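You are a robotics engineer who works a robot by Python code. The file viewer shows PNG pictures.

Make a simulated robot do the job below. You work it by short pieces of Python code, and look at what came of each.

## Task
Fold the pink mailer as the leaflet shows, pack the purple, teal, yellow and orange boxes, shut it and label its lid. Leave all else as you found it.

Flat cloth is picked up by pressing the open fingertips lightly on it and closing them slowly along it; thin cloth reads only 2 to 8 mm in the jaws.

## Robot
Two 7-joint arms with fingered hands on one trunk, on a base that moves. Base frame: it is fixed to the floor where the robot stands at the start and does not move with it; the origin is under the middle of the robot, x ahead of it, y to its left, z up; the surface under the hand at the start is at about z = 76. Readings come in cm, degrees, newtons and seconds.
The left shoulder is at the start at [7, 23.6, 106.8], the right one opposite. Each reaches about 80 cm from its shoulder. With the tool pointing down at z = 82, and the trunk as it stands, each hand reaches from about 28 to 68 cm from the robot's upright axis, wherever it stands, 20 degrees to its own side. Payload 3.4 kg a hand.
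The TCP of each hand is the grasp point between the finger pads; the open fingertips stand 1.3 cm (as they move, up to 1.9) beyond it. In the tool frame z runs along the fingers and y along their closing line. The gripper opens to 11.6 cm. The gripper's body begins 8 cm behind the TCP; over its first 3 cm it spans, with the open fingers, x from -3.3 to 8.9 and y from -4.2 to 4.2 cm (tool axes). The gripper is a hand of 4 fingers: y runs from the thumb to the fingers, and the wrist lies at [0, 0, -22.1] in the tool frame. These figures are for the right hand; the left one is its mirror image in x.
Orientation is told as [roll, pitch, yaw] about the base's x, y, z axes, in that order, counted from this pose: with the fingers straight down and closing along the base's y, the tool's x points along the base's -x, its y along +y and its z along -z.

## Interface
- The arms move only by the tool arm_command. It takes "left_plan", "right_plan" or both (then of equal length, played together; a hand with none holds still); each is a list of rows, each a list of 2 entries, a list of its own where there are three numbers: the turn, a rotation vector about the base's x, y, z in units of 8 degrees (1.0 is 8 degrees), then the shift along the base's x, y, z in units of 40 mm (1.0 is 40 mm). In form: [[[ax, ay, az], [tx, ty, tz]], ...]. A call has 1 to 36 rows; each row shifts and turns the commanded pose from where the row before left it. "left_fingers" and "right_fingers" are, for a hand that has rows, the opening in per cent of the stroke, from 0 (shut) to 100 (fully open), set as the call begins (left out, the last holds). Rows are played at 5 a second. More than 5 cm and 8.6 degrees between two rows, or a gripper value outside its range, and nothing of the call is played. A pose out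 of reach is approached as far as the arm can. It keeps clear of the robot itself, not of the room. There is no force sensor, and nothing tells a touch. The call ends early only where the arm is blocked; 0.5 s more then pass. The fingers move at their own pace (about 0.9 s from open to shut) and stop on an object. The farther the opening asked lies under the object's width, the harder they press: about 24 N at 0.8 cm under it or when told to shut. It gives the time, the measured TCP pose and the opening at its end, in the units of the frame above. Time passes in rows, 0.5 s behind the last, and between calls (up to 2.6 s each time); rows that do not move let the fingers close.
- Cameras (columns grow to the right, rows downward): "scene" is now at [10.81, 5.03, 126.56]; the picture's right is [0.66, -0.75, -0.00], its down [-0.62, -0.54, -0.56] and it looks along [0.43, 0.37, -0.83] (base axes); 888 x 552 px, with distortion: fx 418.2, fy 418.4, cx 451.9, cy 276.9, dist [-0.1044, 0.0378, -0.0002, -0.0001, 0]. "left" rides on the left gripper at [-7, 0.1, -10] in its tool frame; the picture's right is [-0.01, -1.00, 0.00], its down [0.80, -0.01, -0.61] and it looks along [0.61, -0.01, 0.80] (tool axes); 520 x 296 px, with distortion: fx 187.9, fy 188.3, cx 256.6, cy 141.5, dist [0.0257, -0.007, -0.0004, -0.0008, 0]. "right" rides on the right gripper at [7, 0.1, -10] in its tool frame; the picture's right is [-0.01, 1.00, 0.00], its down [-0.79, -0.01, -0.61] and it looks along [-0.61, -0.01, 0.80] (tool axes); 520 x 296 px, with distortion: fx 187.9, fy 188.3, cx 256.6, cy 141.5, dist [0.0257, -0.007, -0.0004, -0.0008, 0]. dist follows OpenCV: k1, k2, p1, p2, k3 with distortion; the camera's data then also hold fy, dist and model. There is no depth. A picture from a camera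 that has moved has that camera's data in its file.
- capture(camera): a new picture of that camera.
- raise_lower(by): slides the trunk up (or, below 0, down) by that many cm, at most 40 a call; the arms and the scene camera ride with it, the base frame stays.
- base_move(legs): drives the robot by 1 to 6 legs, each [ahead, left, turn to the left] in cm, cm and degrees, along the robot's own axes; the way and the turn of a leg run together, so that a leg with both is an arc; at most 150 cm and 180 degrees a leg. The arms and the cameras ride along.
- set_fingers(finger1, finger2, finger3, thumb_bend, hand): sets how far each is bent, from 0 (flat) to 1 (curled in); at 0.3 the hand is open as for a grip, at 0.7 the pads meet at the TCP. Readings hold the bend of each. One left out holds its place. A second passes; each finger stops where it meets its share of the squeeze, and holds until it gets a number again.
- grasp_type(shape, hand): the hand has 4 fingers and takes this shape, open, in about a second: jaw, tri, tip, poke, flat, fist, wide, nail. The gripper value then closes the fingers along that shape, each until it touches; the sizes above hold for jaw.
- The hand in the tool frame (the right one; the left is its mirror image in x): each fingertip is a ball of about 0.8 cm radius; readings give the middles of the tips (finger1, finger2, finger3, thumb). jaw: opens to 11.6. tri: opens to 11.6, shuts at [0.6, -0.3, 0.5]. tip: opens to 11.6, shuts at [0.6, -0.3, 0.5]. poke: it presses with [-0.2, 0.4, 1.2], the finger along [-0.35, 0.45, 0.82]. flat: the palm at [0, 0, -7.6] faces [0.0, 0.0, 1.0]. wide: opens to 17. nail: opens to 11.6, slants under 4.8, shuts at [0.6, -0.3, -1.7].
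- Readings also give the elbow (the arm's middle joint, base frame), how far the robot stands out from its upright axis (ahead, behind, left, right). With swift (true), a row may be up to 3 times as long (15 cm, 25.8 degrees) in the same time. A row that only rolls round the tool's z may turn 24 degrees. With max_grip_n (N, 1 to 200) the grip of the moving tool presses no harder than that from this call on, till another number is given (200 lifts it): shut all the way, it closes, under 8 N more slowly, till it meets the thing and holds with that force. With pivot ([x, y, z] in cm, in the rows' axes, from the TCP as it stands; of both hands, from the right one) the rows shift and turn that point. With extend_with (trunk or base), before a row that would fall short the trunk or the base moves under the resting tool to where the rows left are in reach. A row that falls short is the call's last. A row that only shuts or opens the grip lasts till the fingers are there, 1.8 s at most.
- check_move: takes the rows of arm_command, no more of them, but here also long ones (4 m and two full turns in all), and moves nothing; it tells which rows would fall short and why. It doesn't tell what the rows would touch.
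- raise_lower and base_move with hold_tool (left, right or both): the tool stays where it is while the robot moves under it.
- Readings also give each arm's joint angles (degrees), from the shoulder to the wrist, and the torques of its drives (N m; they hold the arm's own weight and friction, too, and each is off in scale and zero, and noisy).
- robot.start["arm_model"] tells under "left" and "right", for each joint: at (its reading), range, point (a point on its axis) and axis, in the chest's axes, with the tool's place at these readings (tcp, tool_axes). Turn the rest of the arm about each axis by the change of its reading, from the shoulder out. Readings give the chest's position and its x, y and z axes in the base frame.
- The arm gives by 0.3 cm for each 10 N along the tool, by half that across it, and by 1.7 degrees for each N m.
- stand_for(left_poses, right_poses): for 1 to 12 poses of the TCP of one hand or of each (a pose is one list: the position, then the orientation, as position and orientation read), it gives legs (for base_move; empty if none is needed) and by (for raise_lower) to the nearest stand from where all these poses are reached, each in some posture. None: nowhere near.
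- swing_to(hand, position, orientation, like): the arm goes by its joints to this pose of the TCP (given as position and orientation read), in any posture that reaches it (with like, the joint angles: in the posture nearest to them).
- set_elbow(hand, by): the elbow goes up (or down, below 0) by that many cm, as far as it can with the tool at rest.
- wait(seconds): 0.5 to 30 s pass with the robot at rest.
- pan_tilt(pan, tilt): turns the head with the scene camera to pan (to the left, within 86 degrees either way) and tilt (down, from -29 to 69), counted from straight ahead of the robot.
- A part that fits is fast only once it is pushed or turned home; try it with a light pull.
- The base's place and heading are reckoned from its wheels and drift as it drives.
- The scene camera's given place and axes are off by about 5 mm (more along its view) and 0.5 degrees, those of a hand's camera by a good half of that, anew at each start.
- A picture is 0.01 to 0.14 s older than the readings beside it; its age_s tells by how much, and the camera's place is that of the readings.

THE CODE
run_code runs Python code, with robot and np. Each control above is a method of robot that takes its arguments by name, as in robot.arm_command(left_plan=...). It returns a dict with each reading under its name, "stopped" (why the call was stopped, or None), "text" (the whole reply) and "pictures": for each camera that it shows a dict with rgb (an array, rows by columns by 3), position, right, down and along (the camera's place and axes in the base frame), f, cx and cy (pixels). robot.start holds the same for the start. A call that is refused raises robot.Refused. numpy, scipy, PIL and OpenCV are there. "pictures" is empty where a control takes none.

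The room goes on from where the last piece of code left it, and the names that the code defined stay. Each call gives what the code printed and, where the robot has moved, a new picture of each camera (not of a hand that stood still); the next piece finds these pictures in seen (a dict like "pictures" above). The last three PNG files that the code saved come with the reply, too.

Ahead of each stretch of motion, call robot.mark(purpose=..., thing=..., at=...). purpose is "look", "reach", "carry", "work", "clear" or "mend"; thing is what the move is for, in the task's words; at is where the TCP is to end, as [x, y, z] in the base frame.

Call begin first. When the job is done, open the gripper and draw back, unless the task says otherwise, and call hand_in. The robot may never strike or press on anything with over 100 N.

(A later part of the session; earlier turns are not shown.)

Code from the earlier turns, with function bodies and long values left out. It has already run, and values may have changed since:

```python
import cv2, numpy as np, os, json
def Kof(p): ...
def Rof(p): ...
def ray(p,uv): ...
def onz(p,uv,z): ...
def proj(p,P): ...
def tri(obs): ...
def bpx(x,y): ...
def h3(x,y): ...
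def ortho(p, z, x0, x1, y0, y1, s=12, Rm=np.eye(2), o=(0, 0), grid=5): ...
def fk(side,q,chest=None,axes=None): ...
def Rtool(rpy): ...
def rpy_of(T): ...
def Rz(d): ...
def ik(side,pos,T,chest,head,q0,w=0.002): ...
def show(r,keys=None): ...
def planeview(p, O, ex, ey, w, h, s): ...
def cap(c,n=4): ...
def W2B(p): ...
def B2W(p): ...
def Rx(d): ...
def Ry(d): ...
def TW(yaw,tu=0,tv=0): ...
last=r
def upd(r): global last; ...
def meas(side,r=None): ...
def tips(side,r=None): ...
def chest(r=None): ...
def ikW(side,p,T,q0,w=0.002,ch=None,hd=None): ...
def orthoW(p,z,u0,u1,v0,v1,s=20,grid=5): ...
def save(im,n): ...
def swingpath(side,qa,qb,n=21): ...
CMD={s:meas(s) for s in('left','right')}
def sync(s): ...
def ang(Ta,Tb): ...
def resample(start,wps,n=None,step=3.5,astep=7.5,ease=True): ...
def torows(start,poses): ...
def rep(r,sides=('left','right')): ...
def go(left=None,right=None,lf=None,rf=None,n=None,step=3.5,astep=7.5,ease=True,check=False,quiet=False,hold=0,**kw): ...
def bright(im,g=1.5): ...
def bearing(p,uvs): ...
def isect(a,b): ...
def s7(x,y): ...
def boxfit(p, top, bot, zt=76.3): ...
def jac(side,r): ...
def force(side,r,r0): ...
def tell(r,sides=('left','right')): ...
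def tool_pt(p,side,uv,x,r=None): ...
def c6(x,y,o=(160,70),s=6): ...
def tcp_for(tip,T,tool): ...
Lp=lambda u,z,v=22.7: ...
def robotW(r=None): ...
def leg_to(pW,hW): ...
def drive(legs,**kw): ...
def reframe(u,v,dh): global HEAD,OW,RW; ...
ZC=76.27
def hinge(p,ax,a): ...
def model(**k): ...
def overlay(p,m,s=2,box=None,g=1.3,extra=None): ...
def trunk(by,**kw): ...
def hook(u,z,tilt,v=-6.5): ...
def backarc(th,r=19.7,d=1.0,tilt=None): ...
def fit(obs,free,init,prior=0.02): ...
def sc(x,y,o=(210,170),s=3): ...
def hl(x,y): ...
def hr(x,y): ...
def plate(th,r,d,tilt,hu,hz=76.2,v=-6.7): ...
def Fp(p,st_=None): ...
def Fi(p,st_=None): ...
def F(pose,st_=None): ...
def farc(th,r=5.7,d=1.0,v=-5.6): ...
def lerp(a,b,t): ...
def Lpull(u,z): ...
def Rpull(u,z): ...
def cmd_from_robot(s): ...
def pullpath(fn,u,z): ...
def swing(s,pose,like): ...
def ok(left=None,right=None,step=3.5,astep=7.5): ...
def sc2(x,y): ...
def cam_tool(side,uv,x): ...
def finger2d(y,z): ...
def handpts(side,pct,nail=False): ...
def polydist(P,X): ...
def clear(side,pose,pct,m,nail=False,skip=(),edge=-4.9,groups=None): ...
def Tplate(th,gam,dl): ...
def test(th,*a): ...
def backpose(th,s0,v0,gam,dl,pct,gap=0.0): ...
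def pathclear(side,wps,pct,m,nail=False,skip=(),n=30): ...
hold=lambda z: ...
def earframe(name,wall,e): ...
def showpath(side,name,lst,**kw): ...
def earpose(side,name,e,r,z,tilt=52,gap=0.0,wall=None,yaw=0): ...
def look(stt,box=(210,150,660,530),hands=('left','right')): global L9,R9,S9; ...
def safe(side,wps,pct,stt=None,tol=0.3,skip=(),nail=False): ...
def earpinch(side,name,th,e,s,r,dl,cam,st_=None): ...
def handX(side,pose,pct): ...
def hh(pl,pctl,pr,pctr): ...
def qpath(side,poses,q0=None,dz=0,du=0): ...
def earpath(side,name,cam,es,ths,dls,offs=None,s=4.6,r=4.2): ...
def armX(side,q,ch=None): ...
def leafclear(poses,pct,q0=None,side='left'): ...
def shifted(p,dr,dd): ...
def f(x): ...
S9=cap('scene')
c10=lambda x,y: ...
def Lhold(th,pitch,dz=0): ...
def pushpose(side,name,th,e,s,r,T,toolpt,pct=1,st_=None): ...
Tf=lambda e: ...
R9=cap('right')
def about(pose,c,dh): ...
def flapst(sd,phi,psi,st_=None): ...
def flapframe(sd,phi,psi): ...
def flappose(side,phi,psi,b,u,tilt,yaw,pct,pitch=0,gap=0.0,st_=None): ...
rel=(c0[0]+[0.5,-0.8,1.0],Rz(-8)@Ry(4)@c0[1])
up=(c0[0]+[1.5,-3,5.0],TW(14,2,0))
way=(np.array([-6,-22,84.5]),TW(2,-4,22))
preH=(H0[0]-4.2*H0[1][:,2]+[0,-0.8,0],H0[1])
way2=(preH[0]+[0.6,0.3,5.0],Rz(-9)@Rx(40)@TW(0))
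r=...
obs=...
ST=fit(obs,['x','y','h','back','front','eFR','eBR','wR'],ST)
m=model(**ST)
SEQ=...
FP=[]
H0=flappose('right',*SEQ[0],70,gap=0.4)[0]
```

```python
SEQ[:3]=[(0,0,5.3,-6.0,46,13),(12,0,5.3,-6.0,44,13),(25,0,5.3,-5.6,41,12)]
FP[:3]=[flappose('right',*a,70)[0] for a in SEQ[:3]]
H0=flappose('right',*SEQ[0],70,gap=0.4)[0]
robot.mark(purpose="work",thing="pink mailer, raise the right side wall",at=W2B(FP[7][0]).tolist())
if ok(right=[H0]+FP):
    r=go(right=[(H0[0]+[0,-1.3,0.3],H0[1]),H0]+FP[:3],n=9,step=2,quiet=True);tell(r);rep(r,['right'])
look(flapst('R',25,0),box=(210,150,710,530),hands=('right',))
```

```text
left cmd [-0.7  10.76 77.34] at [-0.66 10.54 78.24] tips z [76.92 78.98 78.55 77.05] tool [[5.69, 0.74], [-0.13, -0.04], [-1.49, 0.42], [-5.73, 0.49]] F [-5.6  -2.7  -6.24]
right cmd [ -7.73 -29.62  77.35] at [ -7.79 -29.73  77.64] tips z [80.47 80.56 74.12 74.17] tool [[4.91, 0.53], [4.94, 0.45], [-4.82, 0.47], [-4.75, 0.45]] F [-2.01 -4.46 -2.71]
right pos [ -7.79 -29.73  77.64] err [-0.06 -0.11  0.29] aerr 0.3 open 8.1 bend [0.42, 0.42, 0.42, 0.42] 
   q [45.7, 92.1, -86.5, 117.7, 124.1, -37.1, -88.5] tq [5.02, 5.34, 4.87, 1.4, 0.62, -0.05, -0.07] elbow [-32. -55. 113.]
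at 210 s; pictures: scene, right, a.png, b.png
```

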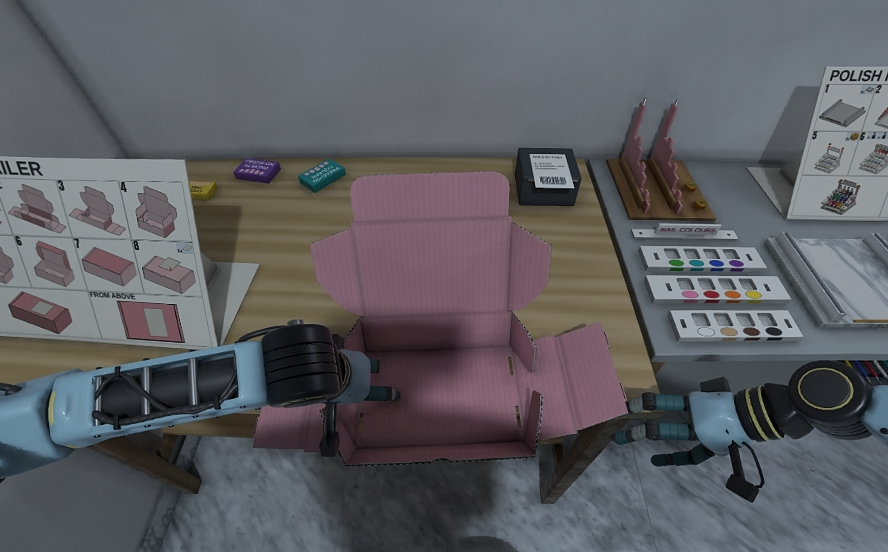

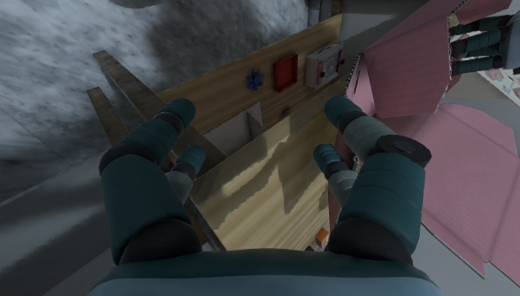

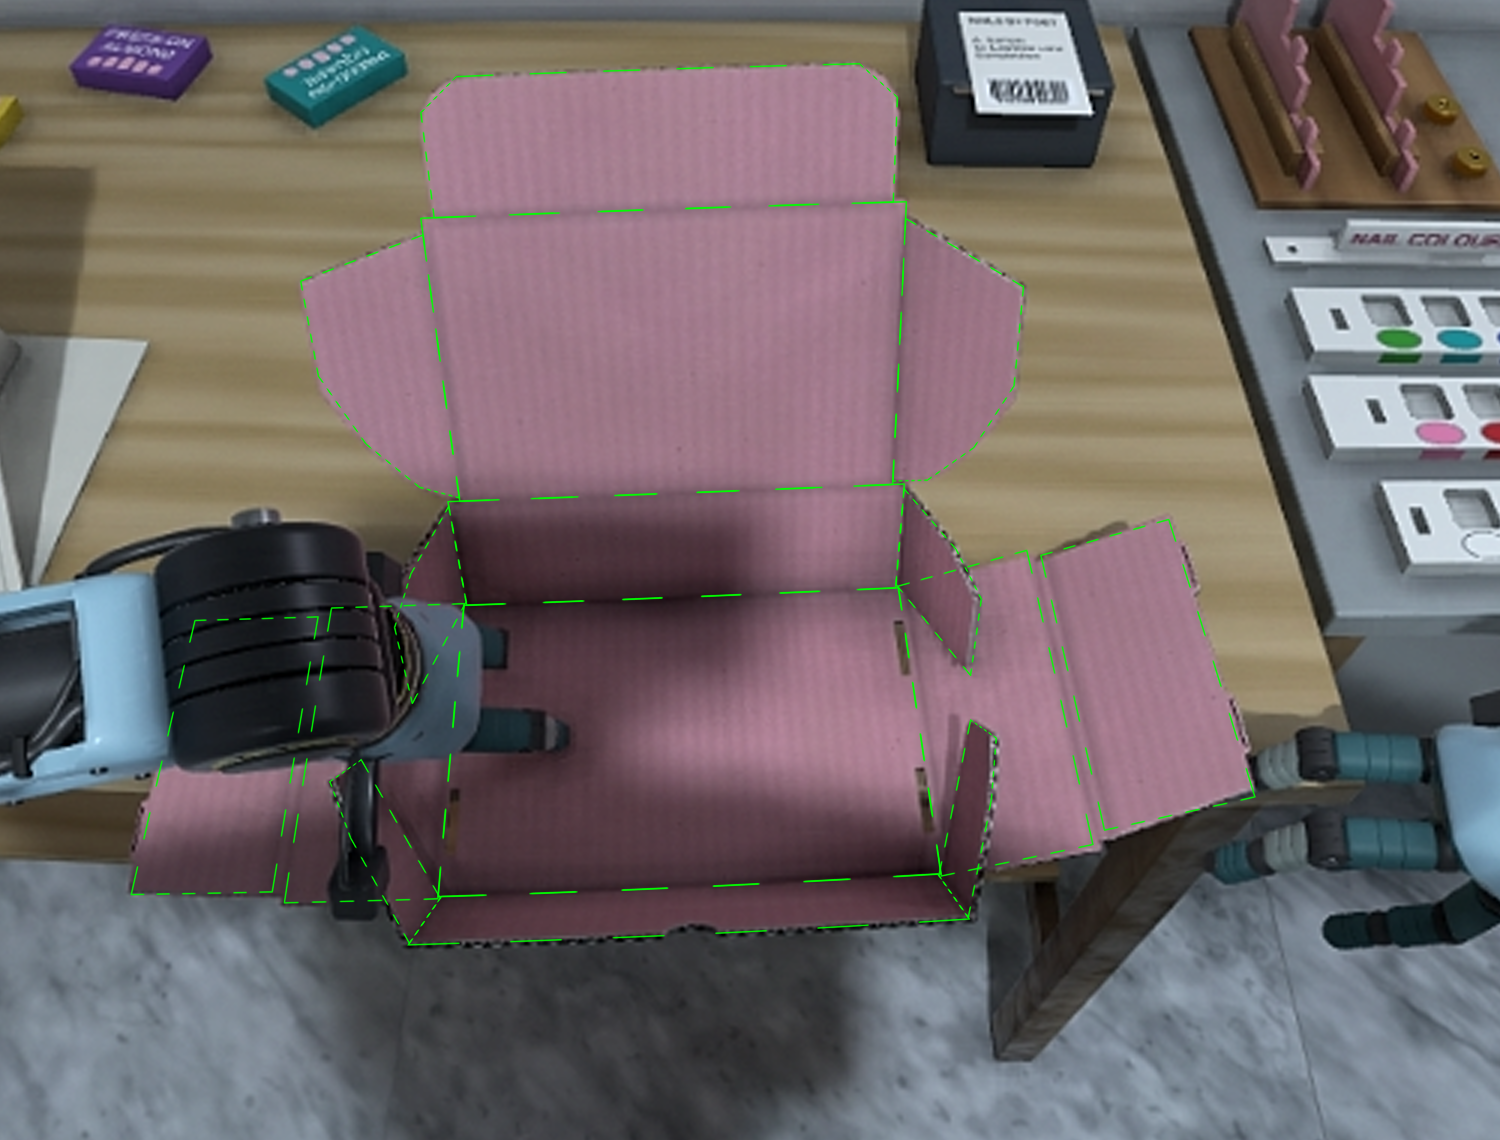

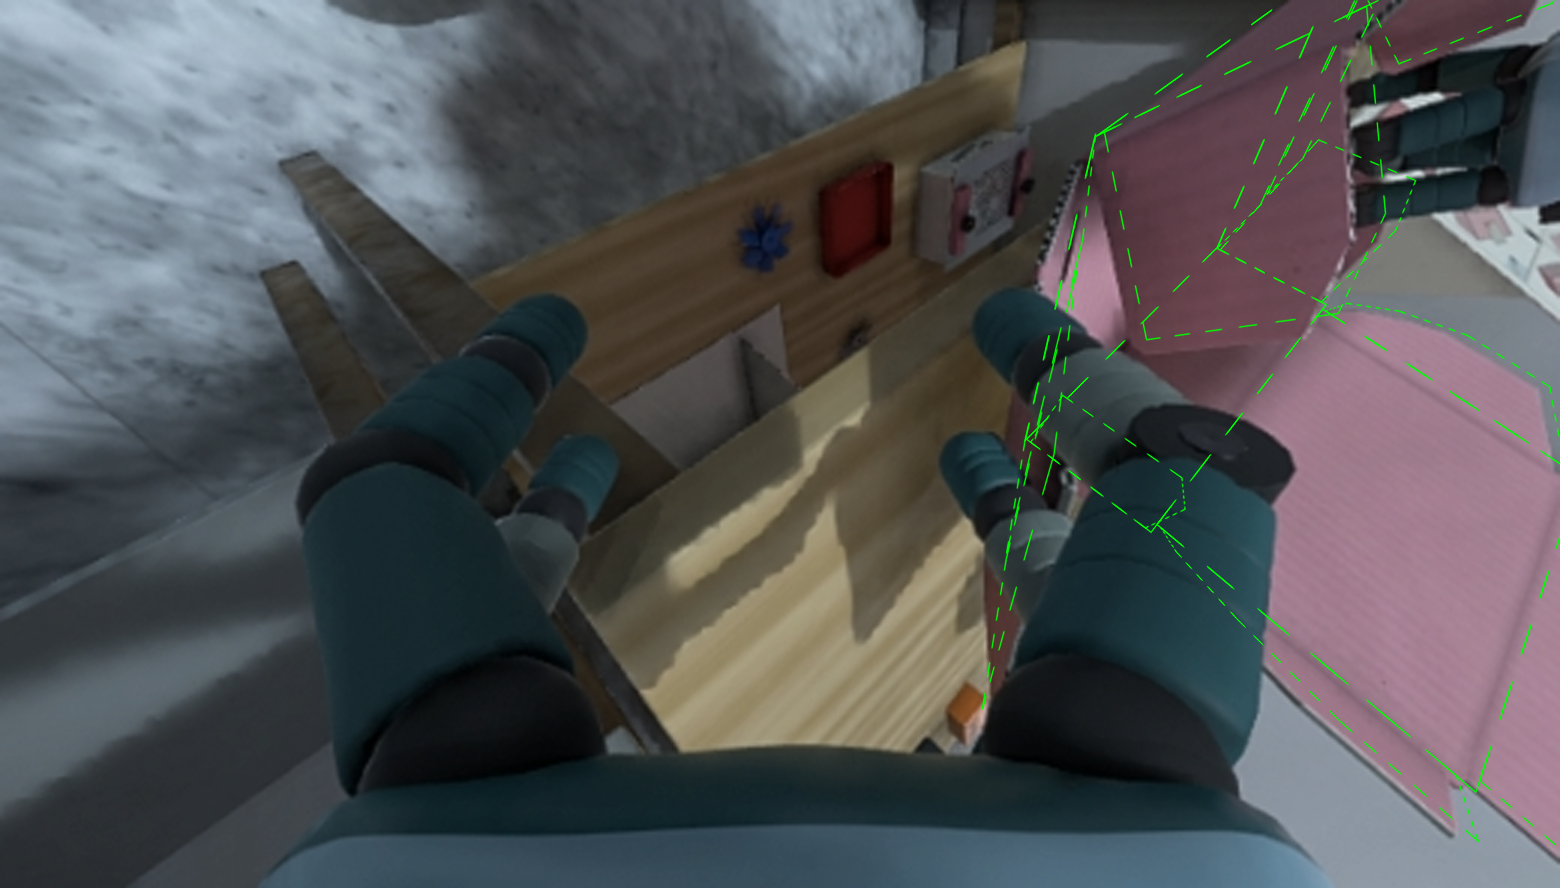

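```python
r=go(right=FP[3:8],step=2.2,quiet=True);tell(r);rep(r,['right'])
look({**flapst('R',92,0),'eBR':92,'eFR':92},box=(210,150,710,530))
```

```text
left cmd [-0.7  10.76 77.34] at [-0.62 10.48 78.27] tips z [76.97 79.01 78.58 77.09] tool [[5.84, 0.72], [-0.13, -0.04], [-1.49, 0.42], [-5.55, 0.48]] F [-6.92 -1.42 -6.47]
right cmd [ -3.83 -18.56  88.72] at [ -3.99 -18.7   88.96] tips z [89.78 89.81 87.28 87.31] tool [[4.83, 0.42], [4.91, 0.42], [-4.82, 0.47], [-4.75, 0.45]] F [ 8.86  3.33 -3.48]
right pos [ -3.99 -18.7   88.96] err [-0.16 -0.14  0.24] aerr 0.4 open 8.03 bend [0.43, 0.42, 0.42, 0.42] 
   q [64.2, 63.1, -70.4, 129.4, 85.8, -81.3, -29.5] tq [9.68, 1.21, 7.34, -0.24, -0.56, 1.21, 0.22] elbow [-19. -50. 109.]
at 213 s; pictures: scene, right, a.png, b.png
```

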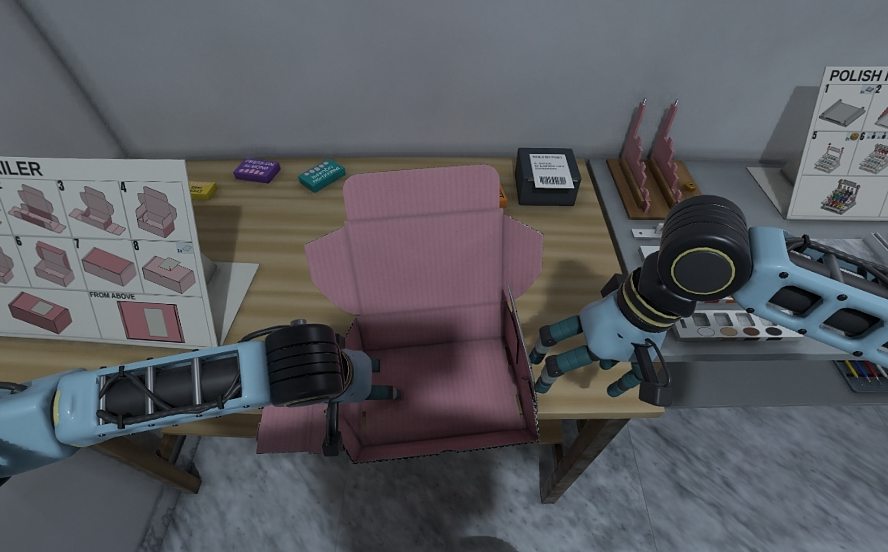

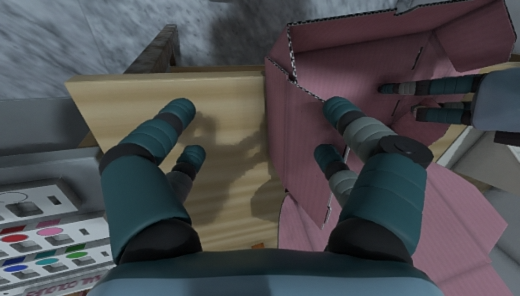

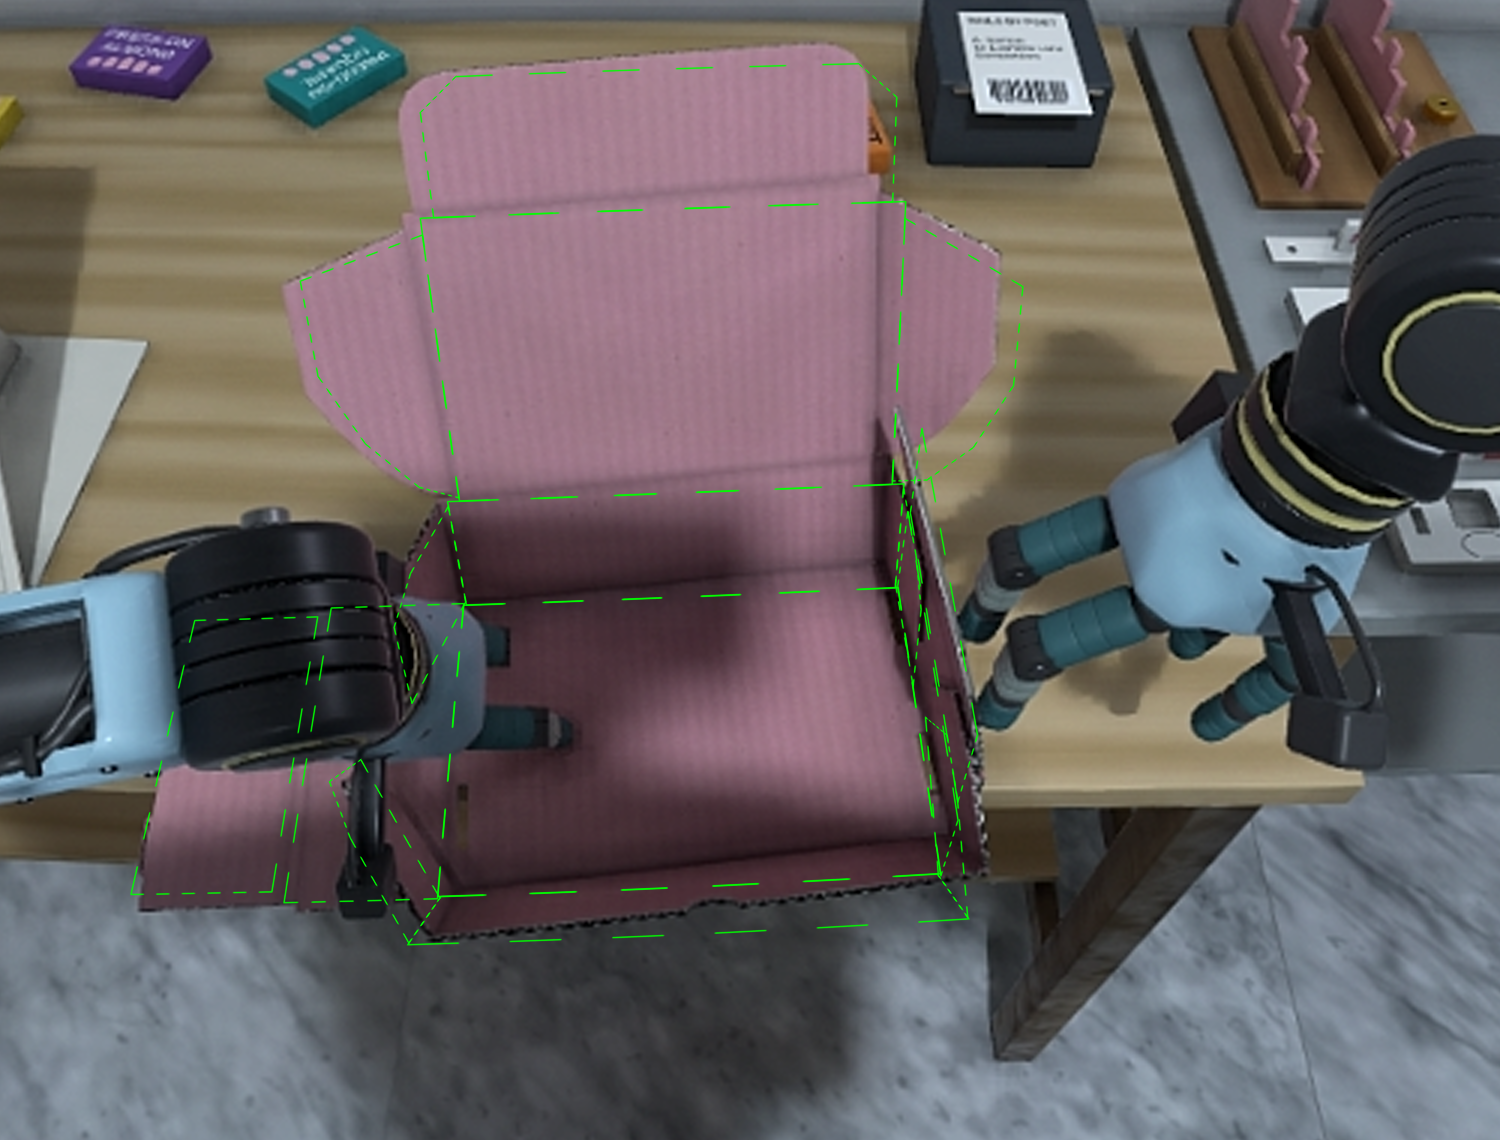

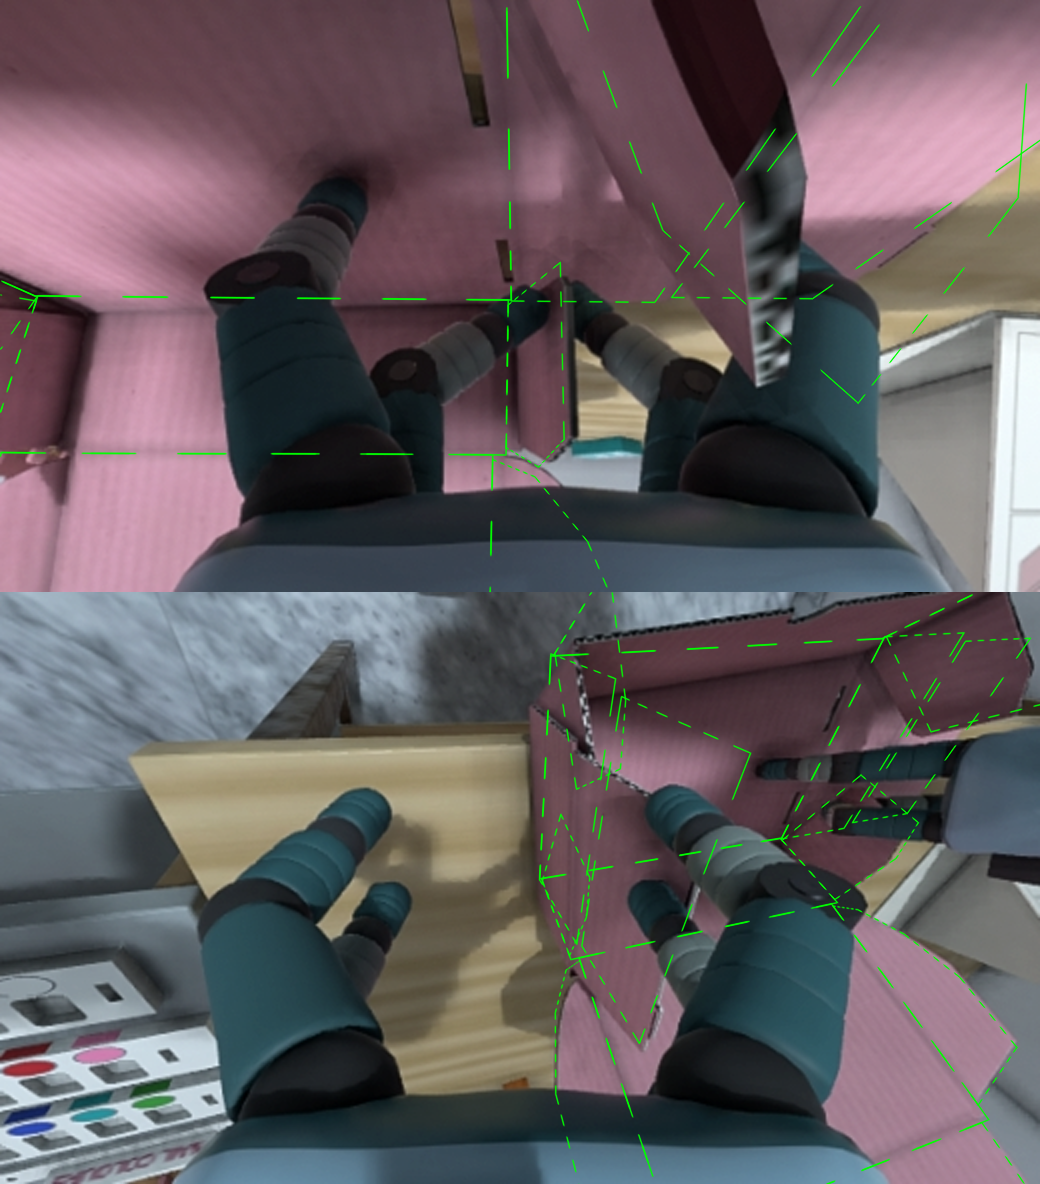

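```python
obs=[(S9,'iL',1,sc2(139,910)),(S9,'lid',1,sc2(403,214)),(S9,'lid',2,sc2(879,175)),(S9,'wL',4,sc2(283,286)),(S9,'wR',4,sc2(1000,255)),(S9,'front',1,sc2(432,939)),(S9,'front',2,sc2(984,873)),(S9,'base',1,sc2(947,836)),(S9,'base',2,sc2(880,565)),(S9,'iR',2,sc2(896,410)),(R9,'oR',1,hr(532,706)),(R9,'iR',2,hr(645,1047)),(R9,'front',2,hr(575,640))]
ST=fit(obs,['x','y','h','back','front','oR','sR','iR'],{**flapst('R',85,10),'eBR':92,'eFR':92})
print(np.array([Fi(t) for t in tips('left')]));print(np.array([Fi(t) for t in tips('right')]))
save(overlay(S9,model(**ST),4,(330,260,600,490)),'a.png');save(overlay(R9,model(**ST),4,(200,0,520,296)),'b.png')
save(cv2.resize(bright(R9['rgb'],1.6)[0:240,240:400],None,fx=6,fy=6,interpolation=cv2.INTER_CUBIC),'c.png')
```

```text
{'x': -0.6, 'tip': 0.0, 'back': 71.7, 'y': -1.7, 'h': 7.8, 'lid': -6, 'front': 63.6, 'eFL': 61.5, 'eFR': 92, 'eBR': 92, 'wR': 37.3, 'eBL': 76, 'oR': 74.5, 'sR': 37.4, 'iR': 1.0} res [4.3 1.  0.8 0.6 1.  3.4 3.6 2.2 3.  2.4 8.3 4.4 4.5]
[[-0.26  6.36 76.97]
 [ 3.36 12.07 79.01]
 [ 3.67 13.4  78.58]
 [ 0.57 17.72 77.09]]
[[ -7.23 -11.49  89.78]
 [ -3.41 -11.67  89.81]
 [ -4.1  -21.04  87.28]
 [ -7.71 -20.73  87.31]]
at 213 s; pictures: a.png, b.png, c.png
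```

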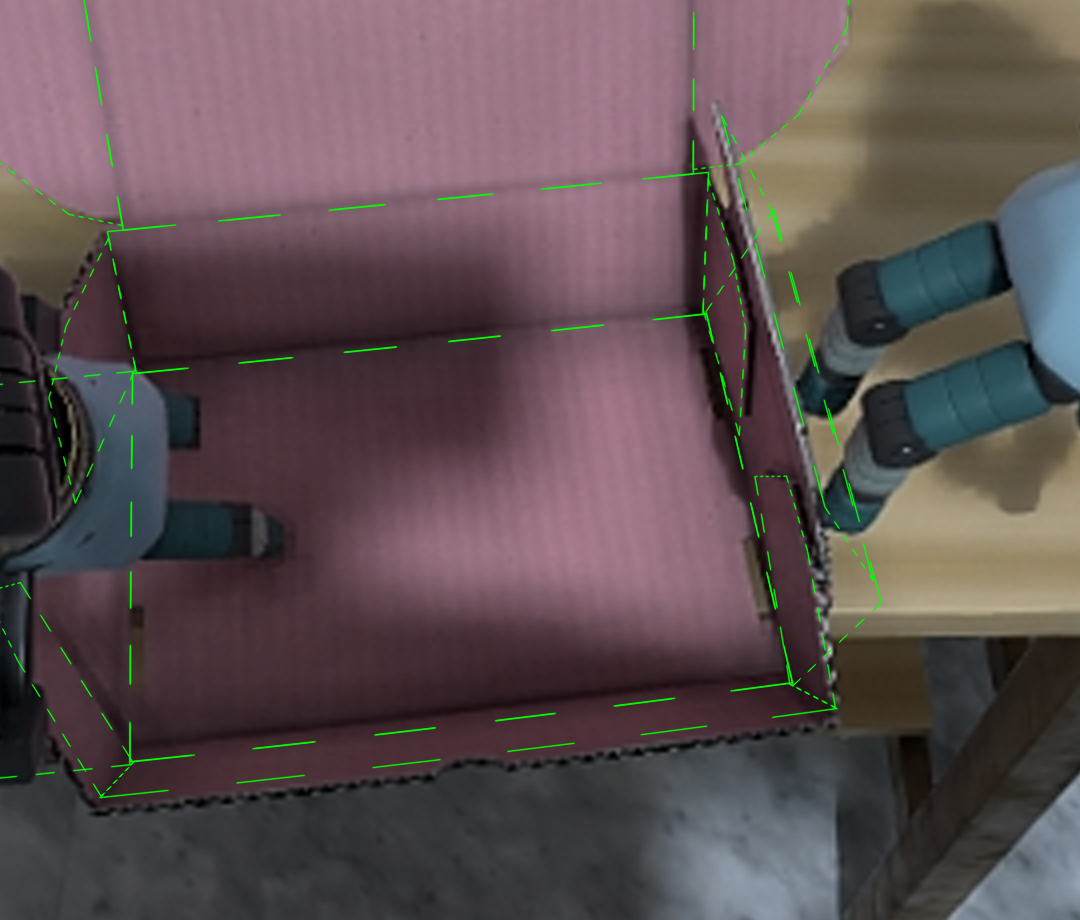

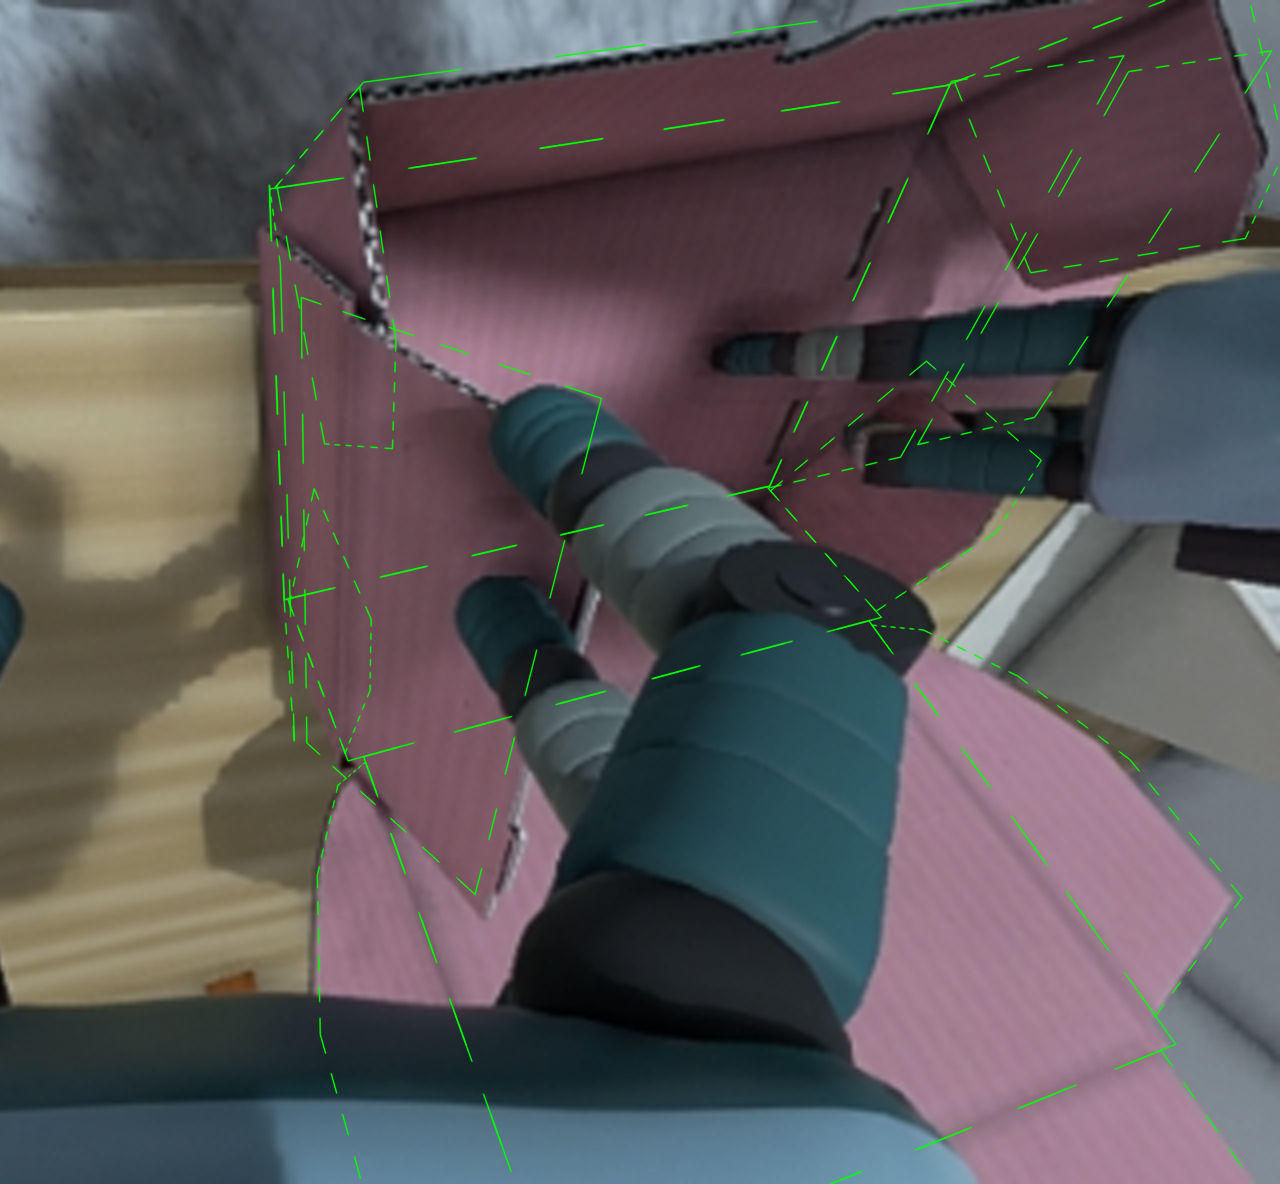

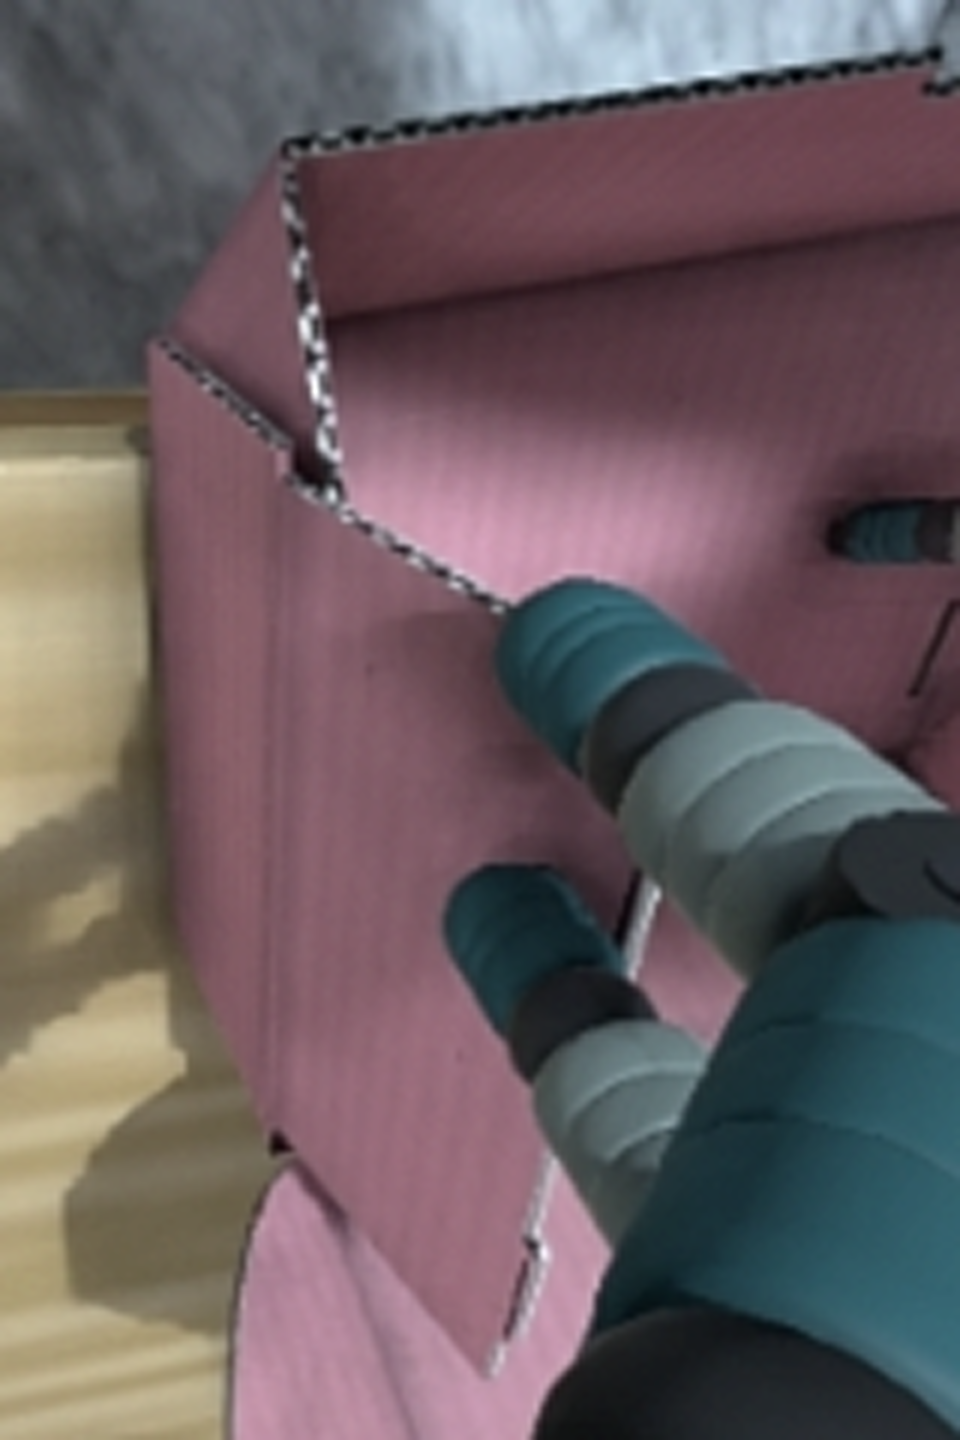

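```python
c6=lambda x,y:np.array([240+(x+0.5)/6-0.5,(y+0.5)/6-0.5])
obs=[(S9,'iL',1,sc2(139,910)),(S9,'lid',1,sc2(403,214)),(S9,'lid',2,sc2(879,175)),(S9,'wL',4,sc2(283,286)),(S9,'wR',4,sc2(1000,255)),(S9,'front',1,sc2(432,939)),(S9,'front',2,sc2(984,873)),(S9,'base',1,sc2(947,836)),(S9,'base',2,sc2(880,565)),(S9,'iR',2,sc2(896,410)),(R9,'oR',1,c6(290,448)),(R9,'oR',0,c6(160,343)),(R9,'iR',0,c6(292,482)),(R9,'iR',2,c6(492,1380)),(R9,'front',2,c6(287,150))]
ST=fit(obs,['x','y','h','back','front','oR','sR','iR'],{**ST,'oR':88,'sR':8,'iR':8})
print(np.array([Fi(t) for t in tips('right')]))
c,ax=chest();print('shoulder',B2W(fk('right',np.array(last['right_joint angles']),c,ax)[2])[[0,1,3,5]].round(1))
def cornerpose(side,Bt,At,lean=0,st_=None):
    "rear inner tip at Bt and rear outer tip at At (blank frame); returns pose and opening"
    Bt=np.array(Bt,float);At=np.array(At,float);y=Bt-At;w=np.linalg.norm(y);y/=w
    z=np.array([0,0,-1.]);z-=y*(z@y);z/=np.linalg.norm(z);x=np.cross(y,z);T=np.c_[x,y,z]@Ry(lean)
    sg=1 if side=='left' else -1
    return F((tcp_for(Bt,T,[1.9*sg,w/2,0.5]),T),st_),(w/2-0.8)/5.8*100
def Btip(sd,phi,psi,b,u):
    H,d,no=flapframe(sd,phi,psi);return H+b*d+0.95*no+[u,0,0]
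for psi,b,uA,zA,yaw in((72,5.2,-10.0,4.9,45),(72,5.2,-6.0,5.0,45),(95,5.2,-6.0,4.6,45),(120,5.0,-6.0,4.2,45),(150,5.0,-6.0,3.2,45),(178,5,-6,2.3,45)):
    Bt=Btip('R',90,psi,b,0);vA=-12.8;Bt[0]=uA+(Bt[1]-vA)*np.tan(np.radians(yaw))
    for lean in(0,):
        pose,pct=cornerpose('right',Bt,[uA,vA,ZC-0.1+zA],lean)
        stt={**flapst('R',90,psi),'back':92,'front':58 if uA<-8 else 90,'eBR':90,'eFR':92}
        fa=Fi(pose[0]+pose[1]@[1.9,-(0.8+5.8*pct/100),0.5])
        print(psi,Bt.round(1),'pct %.0f'%pct,'tilt %.0f'%np.degrees(np.arccos(-pose[1][2,2])),'frontA',fa.round(1),{k:v for k,v in clear('right',pose,pct,model(**stt)).items() if v[0]<0.8},[ (qpath('right',resample(CMD['right'],[pose],8,ease=False),dz=dz)[0][-1].round().tolist()) for dz in(0,6)])
```

```text
{'x': 0.0, 'tip': 0.0, 'back': 74.5, 'y': -1.5, 'h': 8.1, 'lid': -6, 'front': 57.5, 'eFL': 61.5, 'eFR': 92, 'eBR': 92, 'wR': 37.3, 'eBL': 76, 'oR': 87.3, 'sR': -28.9, 'iR': 47.0} res [2.  1.4 0.1 1.  1.  2.6 3.6 2.9 3.6 3.9 2.  4.2 1.3 0.4 3.9]
[[ -7.91 -11.57  89.78]
 [ -4.09 -11.77  89.81]
 [ -4.83 -21.13  87.28]
 [ -8.44 -20.81  87.31]]
shoulder [[-33.6 -21.1 114.1]
 [-33.5 -27.7 114.1]
 [-19.4 -50.7 108.5]
 [ -4.  -24.5 110.4]]
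72 [-3.8 -6.6 86.4] pct 74 tilt 31 frontA [-12.7 -10.1  81.1] {'tip+': (0.0, 'iR'), 'mid+': (0.4, 'iR'), 'tip-': (0.4, 'eFR'), 'mid-': (0.7, 'eFR')} [[46.0, 60.0, -76.0, 143.0, 42.0, -65.0, 31.0], [36.0, 58.0, -77.0, 136.0, 33.0, -59.0, 28.0]]
72 [ 0.2 -6.6 86.4] pct 74 tilt 31 frontA [ -8.7 -10.1  81.2] {'tip+': (0.0, 'iR'), 'mid+': (0.4, 'iR'), 'tip-': (0.0, 'front'), 'mid-': (0.3, 'front')} [[49.0, 55.0, -74.0, 135.0, 48.0, -65.0, 26.0], [41.0, 53.0, -76.0, 129.0, 40.0, -59.0, 24.0]]
95 [ 0.9 -5.9 84.3] pct 75 tilt 20 frontA [ -8.7 -10.1  80.8] {'tip+': (0.0, 'iR'), 'tip-': (0.0, 'front'), 'mid-': (0.2, 'front')} [[55.0, 46.0, -77.0, 128.0, 55.0, -77.0, 26.0], [47.0, 45.0, -79.0, 122.0, 47.0, -71.0, 23.0]]
120 [ 0.5 -6.3 82. ] pct 67 tilt 10 frontA [ -8.7 -10.1  80.4] {'tip+': (0.0, 'iR'), 'tip-': (0.0, 'front'), 'mid-': (0.1, 'front')} [[59.0, 39.0, -79.0, 121.0, 60.0, -85.0, 26.0], [51.0, 38.0, -81.0, 115.0, 52.0, -80.0, 23.0]]
150 [-0.9 -7.7 79.6] pct 48 tilt 2 frontA [ -8.7 -10.1  79.4] {'tip+': (0.0, 'iR'), 'mid+': (0.6, 'iR'), 'tip-': (0.0, 'front'), 'mid-': (0.2, 'front')} [[60.0, 35.0, -82.0, 115.0, 63.0, -90.0, 25.0], [52.0, 33.0, -83.0, 109.0, 55.0, -85.0, 22.0]]
178 [-3.1 -9.9 78.4] pct 22 tilt 1 frontA [ -8.7 -10.1  78.5] {'tip+': (0.0, 'iR'), 'mid+': (0.3, 'iR'), 'tip-': (0.0, 'front'), 'mid-': (0.3, 'front'), 'prox-': (0.7, 'oR')} [[59.0, 35.0, -83.0, 115.0, 63.0, -92.0, 25.0], [52.0, 33.0, -84.0, 108.0, 56.0, -86.0, 22.0]]
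at 213 s; pictures: none, as the robot has not moved
```

```python
def tipoverlay(p,side,s=4,box=(140,60,400,200)):
    im=cv2.resize(bright(p['rgb'],1.8),None,fx=s,fy=s,interpolation=cv2.INTER_CUBIC)
    for t in tips(side):
        tb=W2B(t);v=tb-np.array(p['position']);v/=np.linalg.norm(v);a=np.cross(v,[0.3,0.5,0.8]);a/=np.linalg.norm(a);b=np.cross(v,a)
        C=np.array([tb+0.8*(np.cos(k)*a+np.sin(k)*b) for k in np.linspace(0,2*np.pi,24)])
        for q in (proj(p,C)+0.5)*s-0.5: cv2.circle(im,tuple(q.round().astype(int)),1,(255,255,0),-1)
    return im[box[1]*s:box[3]*s,box[0]*s:box[2]*s]
R9=cap('right');L9=cap('left')
save(np.vstack([tipoverlay(R9,'right',5),tipoverlay(L9,'left',5)]),'a.png')
```

```text
at 213 s; pictures: a.png
```

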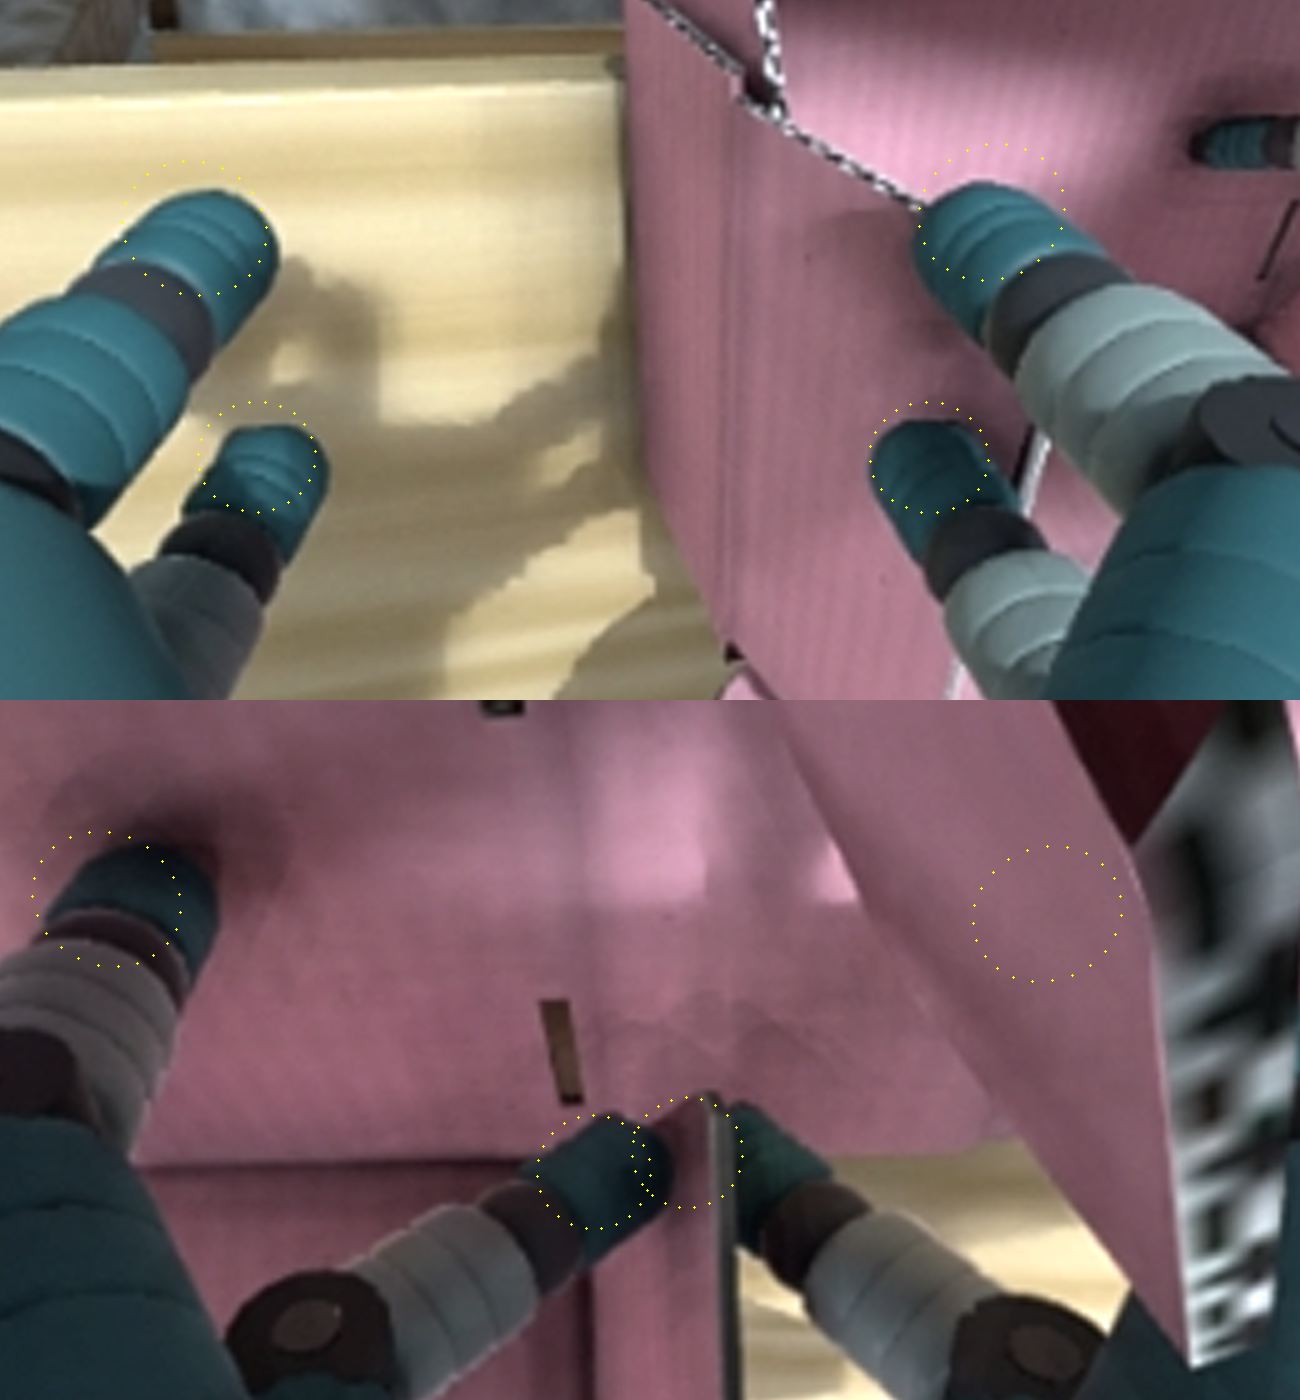

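```python
if 'cap0' not in globals(): cap0=cap
def cap(c):
    p=cap0(c)
    return shifted(p,*{'left':(-0.4,-0.12),'right':(-0.1,-0.33),'scene':(0,0)}[c])
R9=cap('right');L9=cap('left');S9=cap('scene')
obsR=[(R9,'oR',1,c6(290,448)),(R9,'oR',0,c6(160,343)),(R9,'iR',0,c6(292,482)),(R9,'iR',2,c6(492,1380)),(R9,'front',2,c6(287,150)),(R9,'base',0,np.array([200+935/4,115/4]))]
obsS=[(S9,'iL',1,sc2(139,910)),(S9,'lid',1,sc2(403,214)),(S9,'lid',2,sc2(879,175)),(S9,'wL',4,sc2(283,286)),(S9,'wR',4,sc2(1000,255)),(S9,'front',1,sc2(432,939)),(S9,'front',2,sc2(984,873)),(S9,'base',1,sc2(947,836)),(S9,'base',2,sc2(880,565)),(S9,'iR',2,sc2(896,410))]
a=fit(obsS,['x','y','h','back','front','iR'],{**ST,'oR':88,'sR':8,'iR':8})
b=fit(obsR,['x','y','h','front','oR','iR'],{**ST,'oR':88,'sR':8,'iR':8})
ST=fit(obsS+obsR,['x','y','h','back','front','oR','iR'],{**ST,'oR':88,'sR':8,'iR':8})
print(np.array([Fi(t) for t in tips('right')]));print(np.array([Fi(t) for t in tips('left')]))
save(np.vstack([overlay(L9,model(**ST)),overlay(R9,model(**ST))]),'b.png')
```

```text
{'x': -0.4, 'tip': 0.0, 'back': 72.9, 'y': -1.5, 'h': 7.4, 'lid': -6, 'front': 57.6, 'eFL': 61.5, 'eFR': 92, 'eBR': 92, 'wR': 37.3, 'eBL': 76, 'oR': 88, 'sR': 8, 'iR': 5.2} res [1.  0.5 0.8 0.7 0.4 0.8 0.6 0.9 2.1 1.9]
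{'x': -0.0, 'tip': 0.0, 'back': 74.5, 'y': -1.9, 'h': 7.3, 'lid': -6, 'front': 59.4, 'eFL': 61.5, 'eFR': 92, 'eBR': 92, 'wR': 37.3, 'eBL': 76, 'oR': 86.8, 'sR': 8, 'iR': 12.1} res [2.  3.4 2.2 2.7 0.4 0.6]
{'x': -0.1, 'tip': 0.0, 'back': 73.7, 'y': -1.6, 'h': 7.8, 'lid': -6, 'front': 57.8, 'eFL': 61.5, 'eFR': 92, 'eBR': 92, 'wR': 37.3, 'eBL': 76, 'oR': 84.6, 'sR': 8, 'iR': 13.3} res [2.  0.5 0.7 0.3 0.8 1.9 2.1 1.4 2.5 2.8 2.1 3.5 2.5 2.8 2.8 2.2]
[[ -7.74 -11.52  89.78]
 [ -3.92 -11.7   89.81]
 [ -4.61 -21.07  87.28]
 [ -8.22 -20.76  87.31]]
[[-0.76  6.32 76.97]
 [ 2.85 12.03 79.01]
 [ 3.16 13.37 78.58]
 [ 0.06 17.69 77.09]]
at 213 s; pictures: b.png
```

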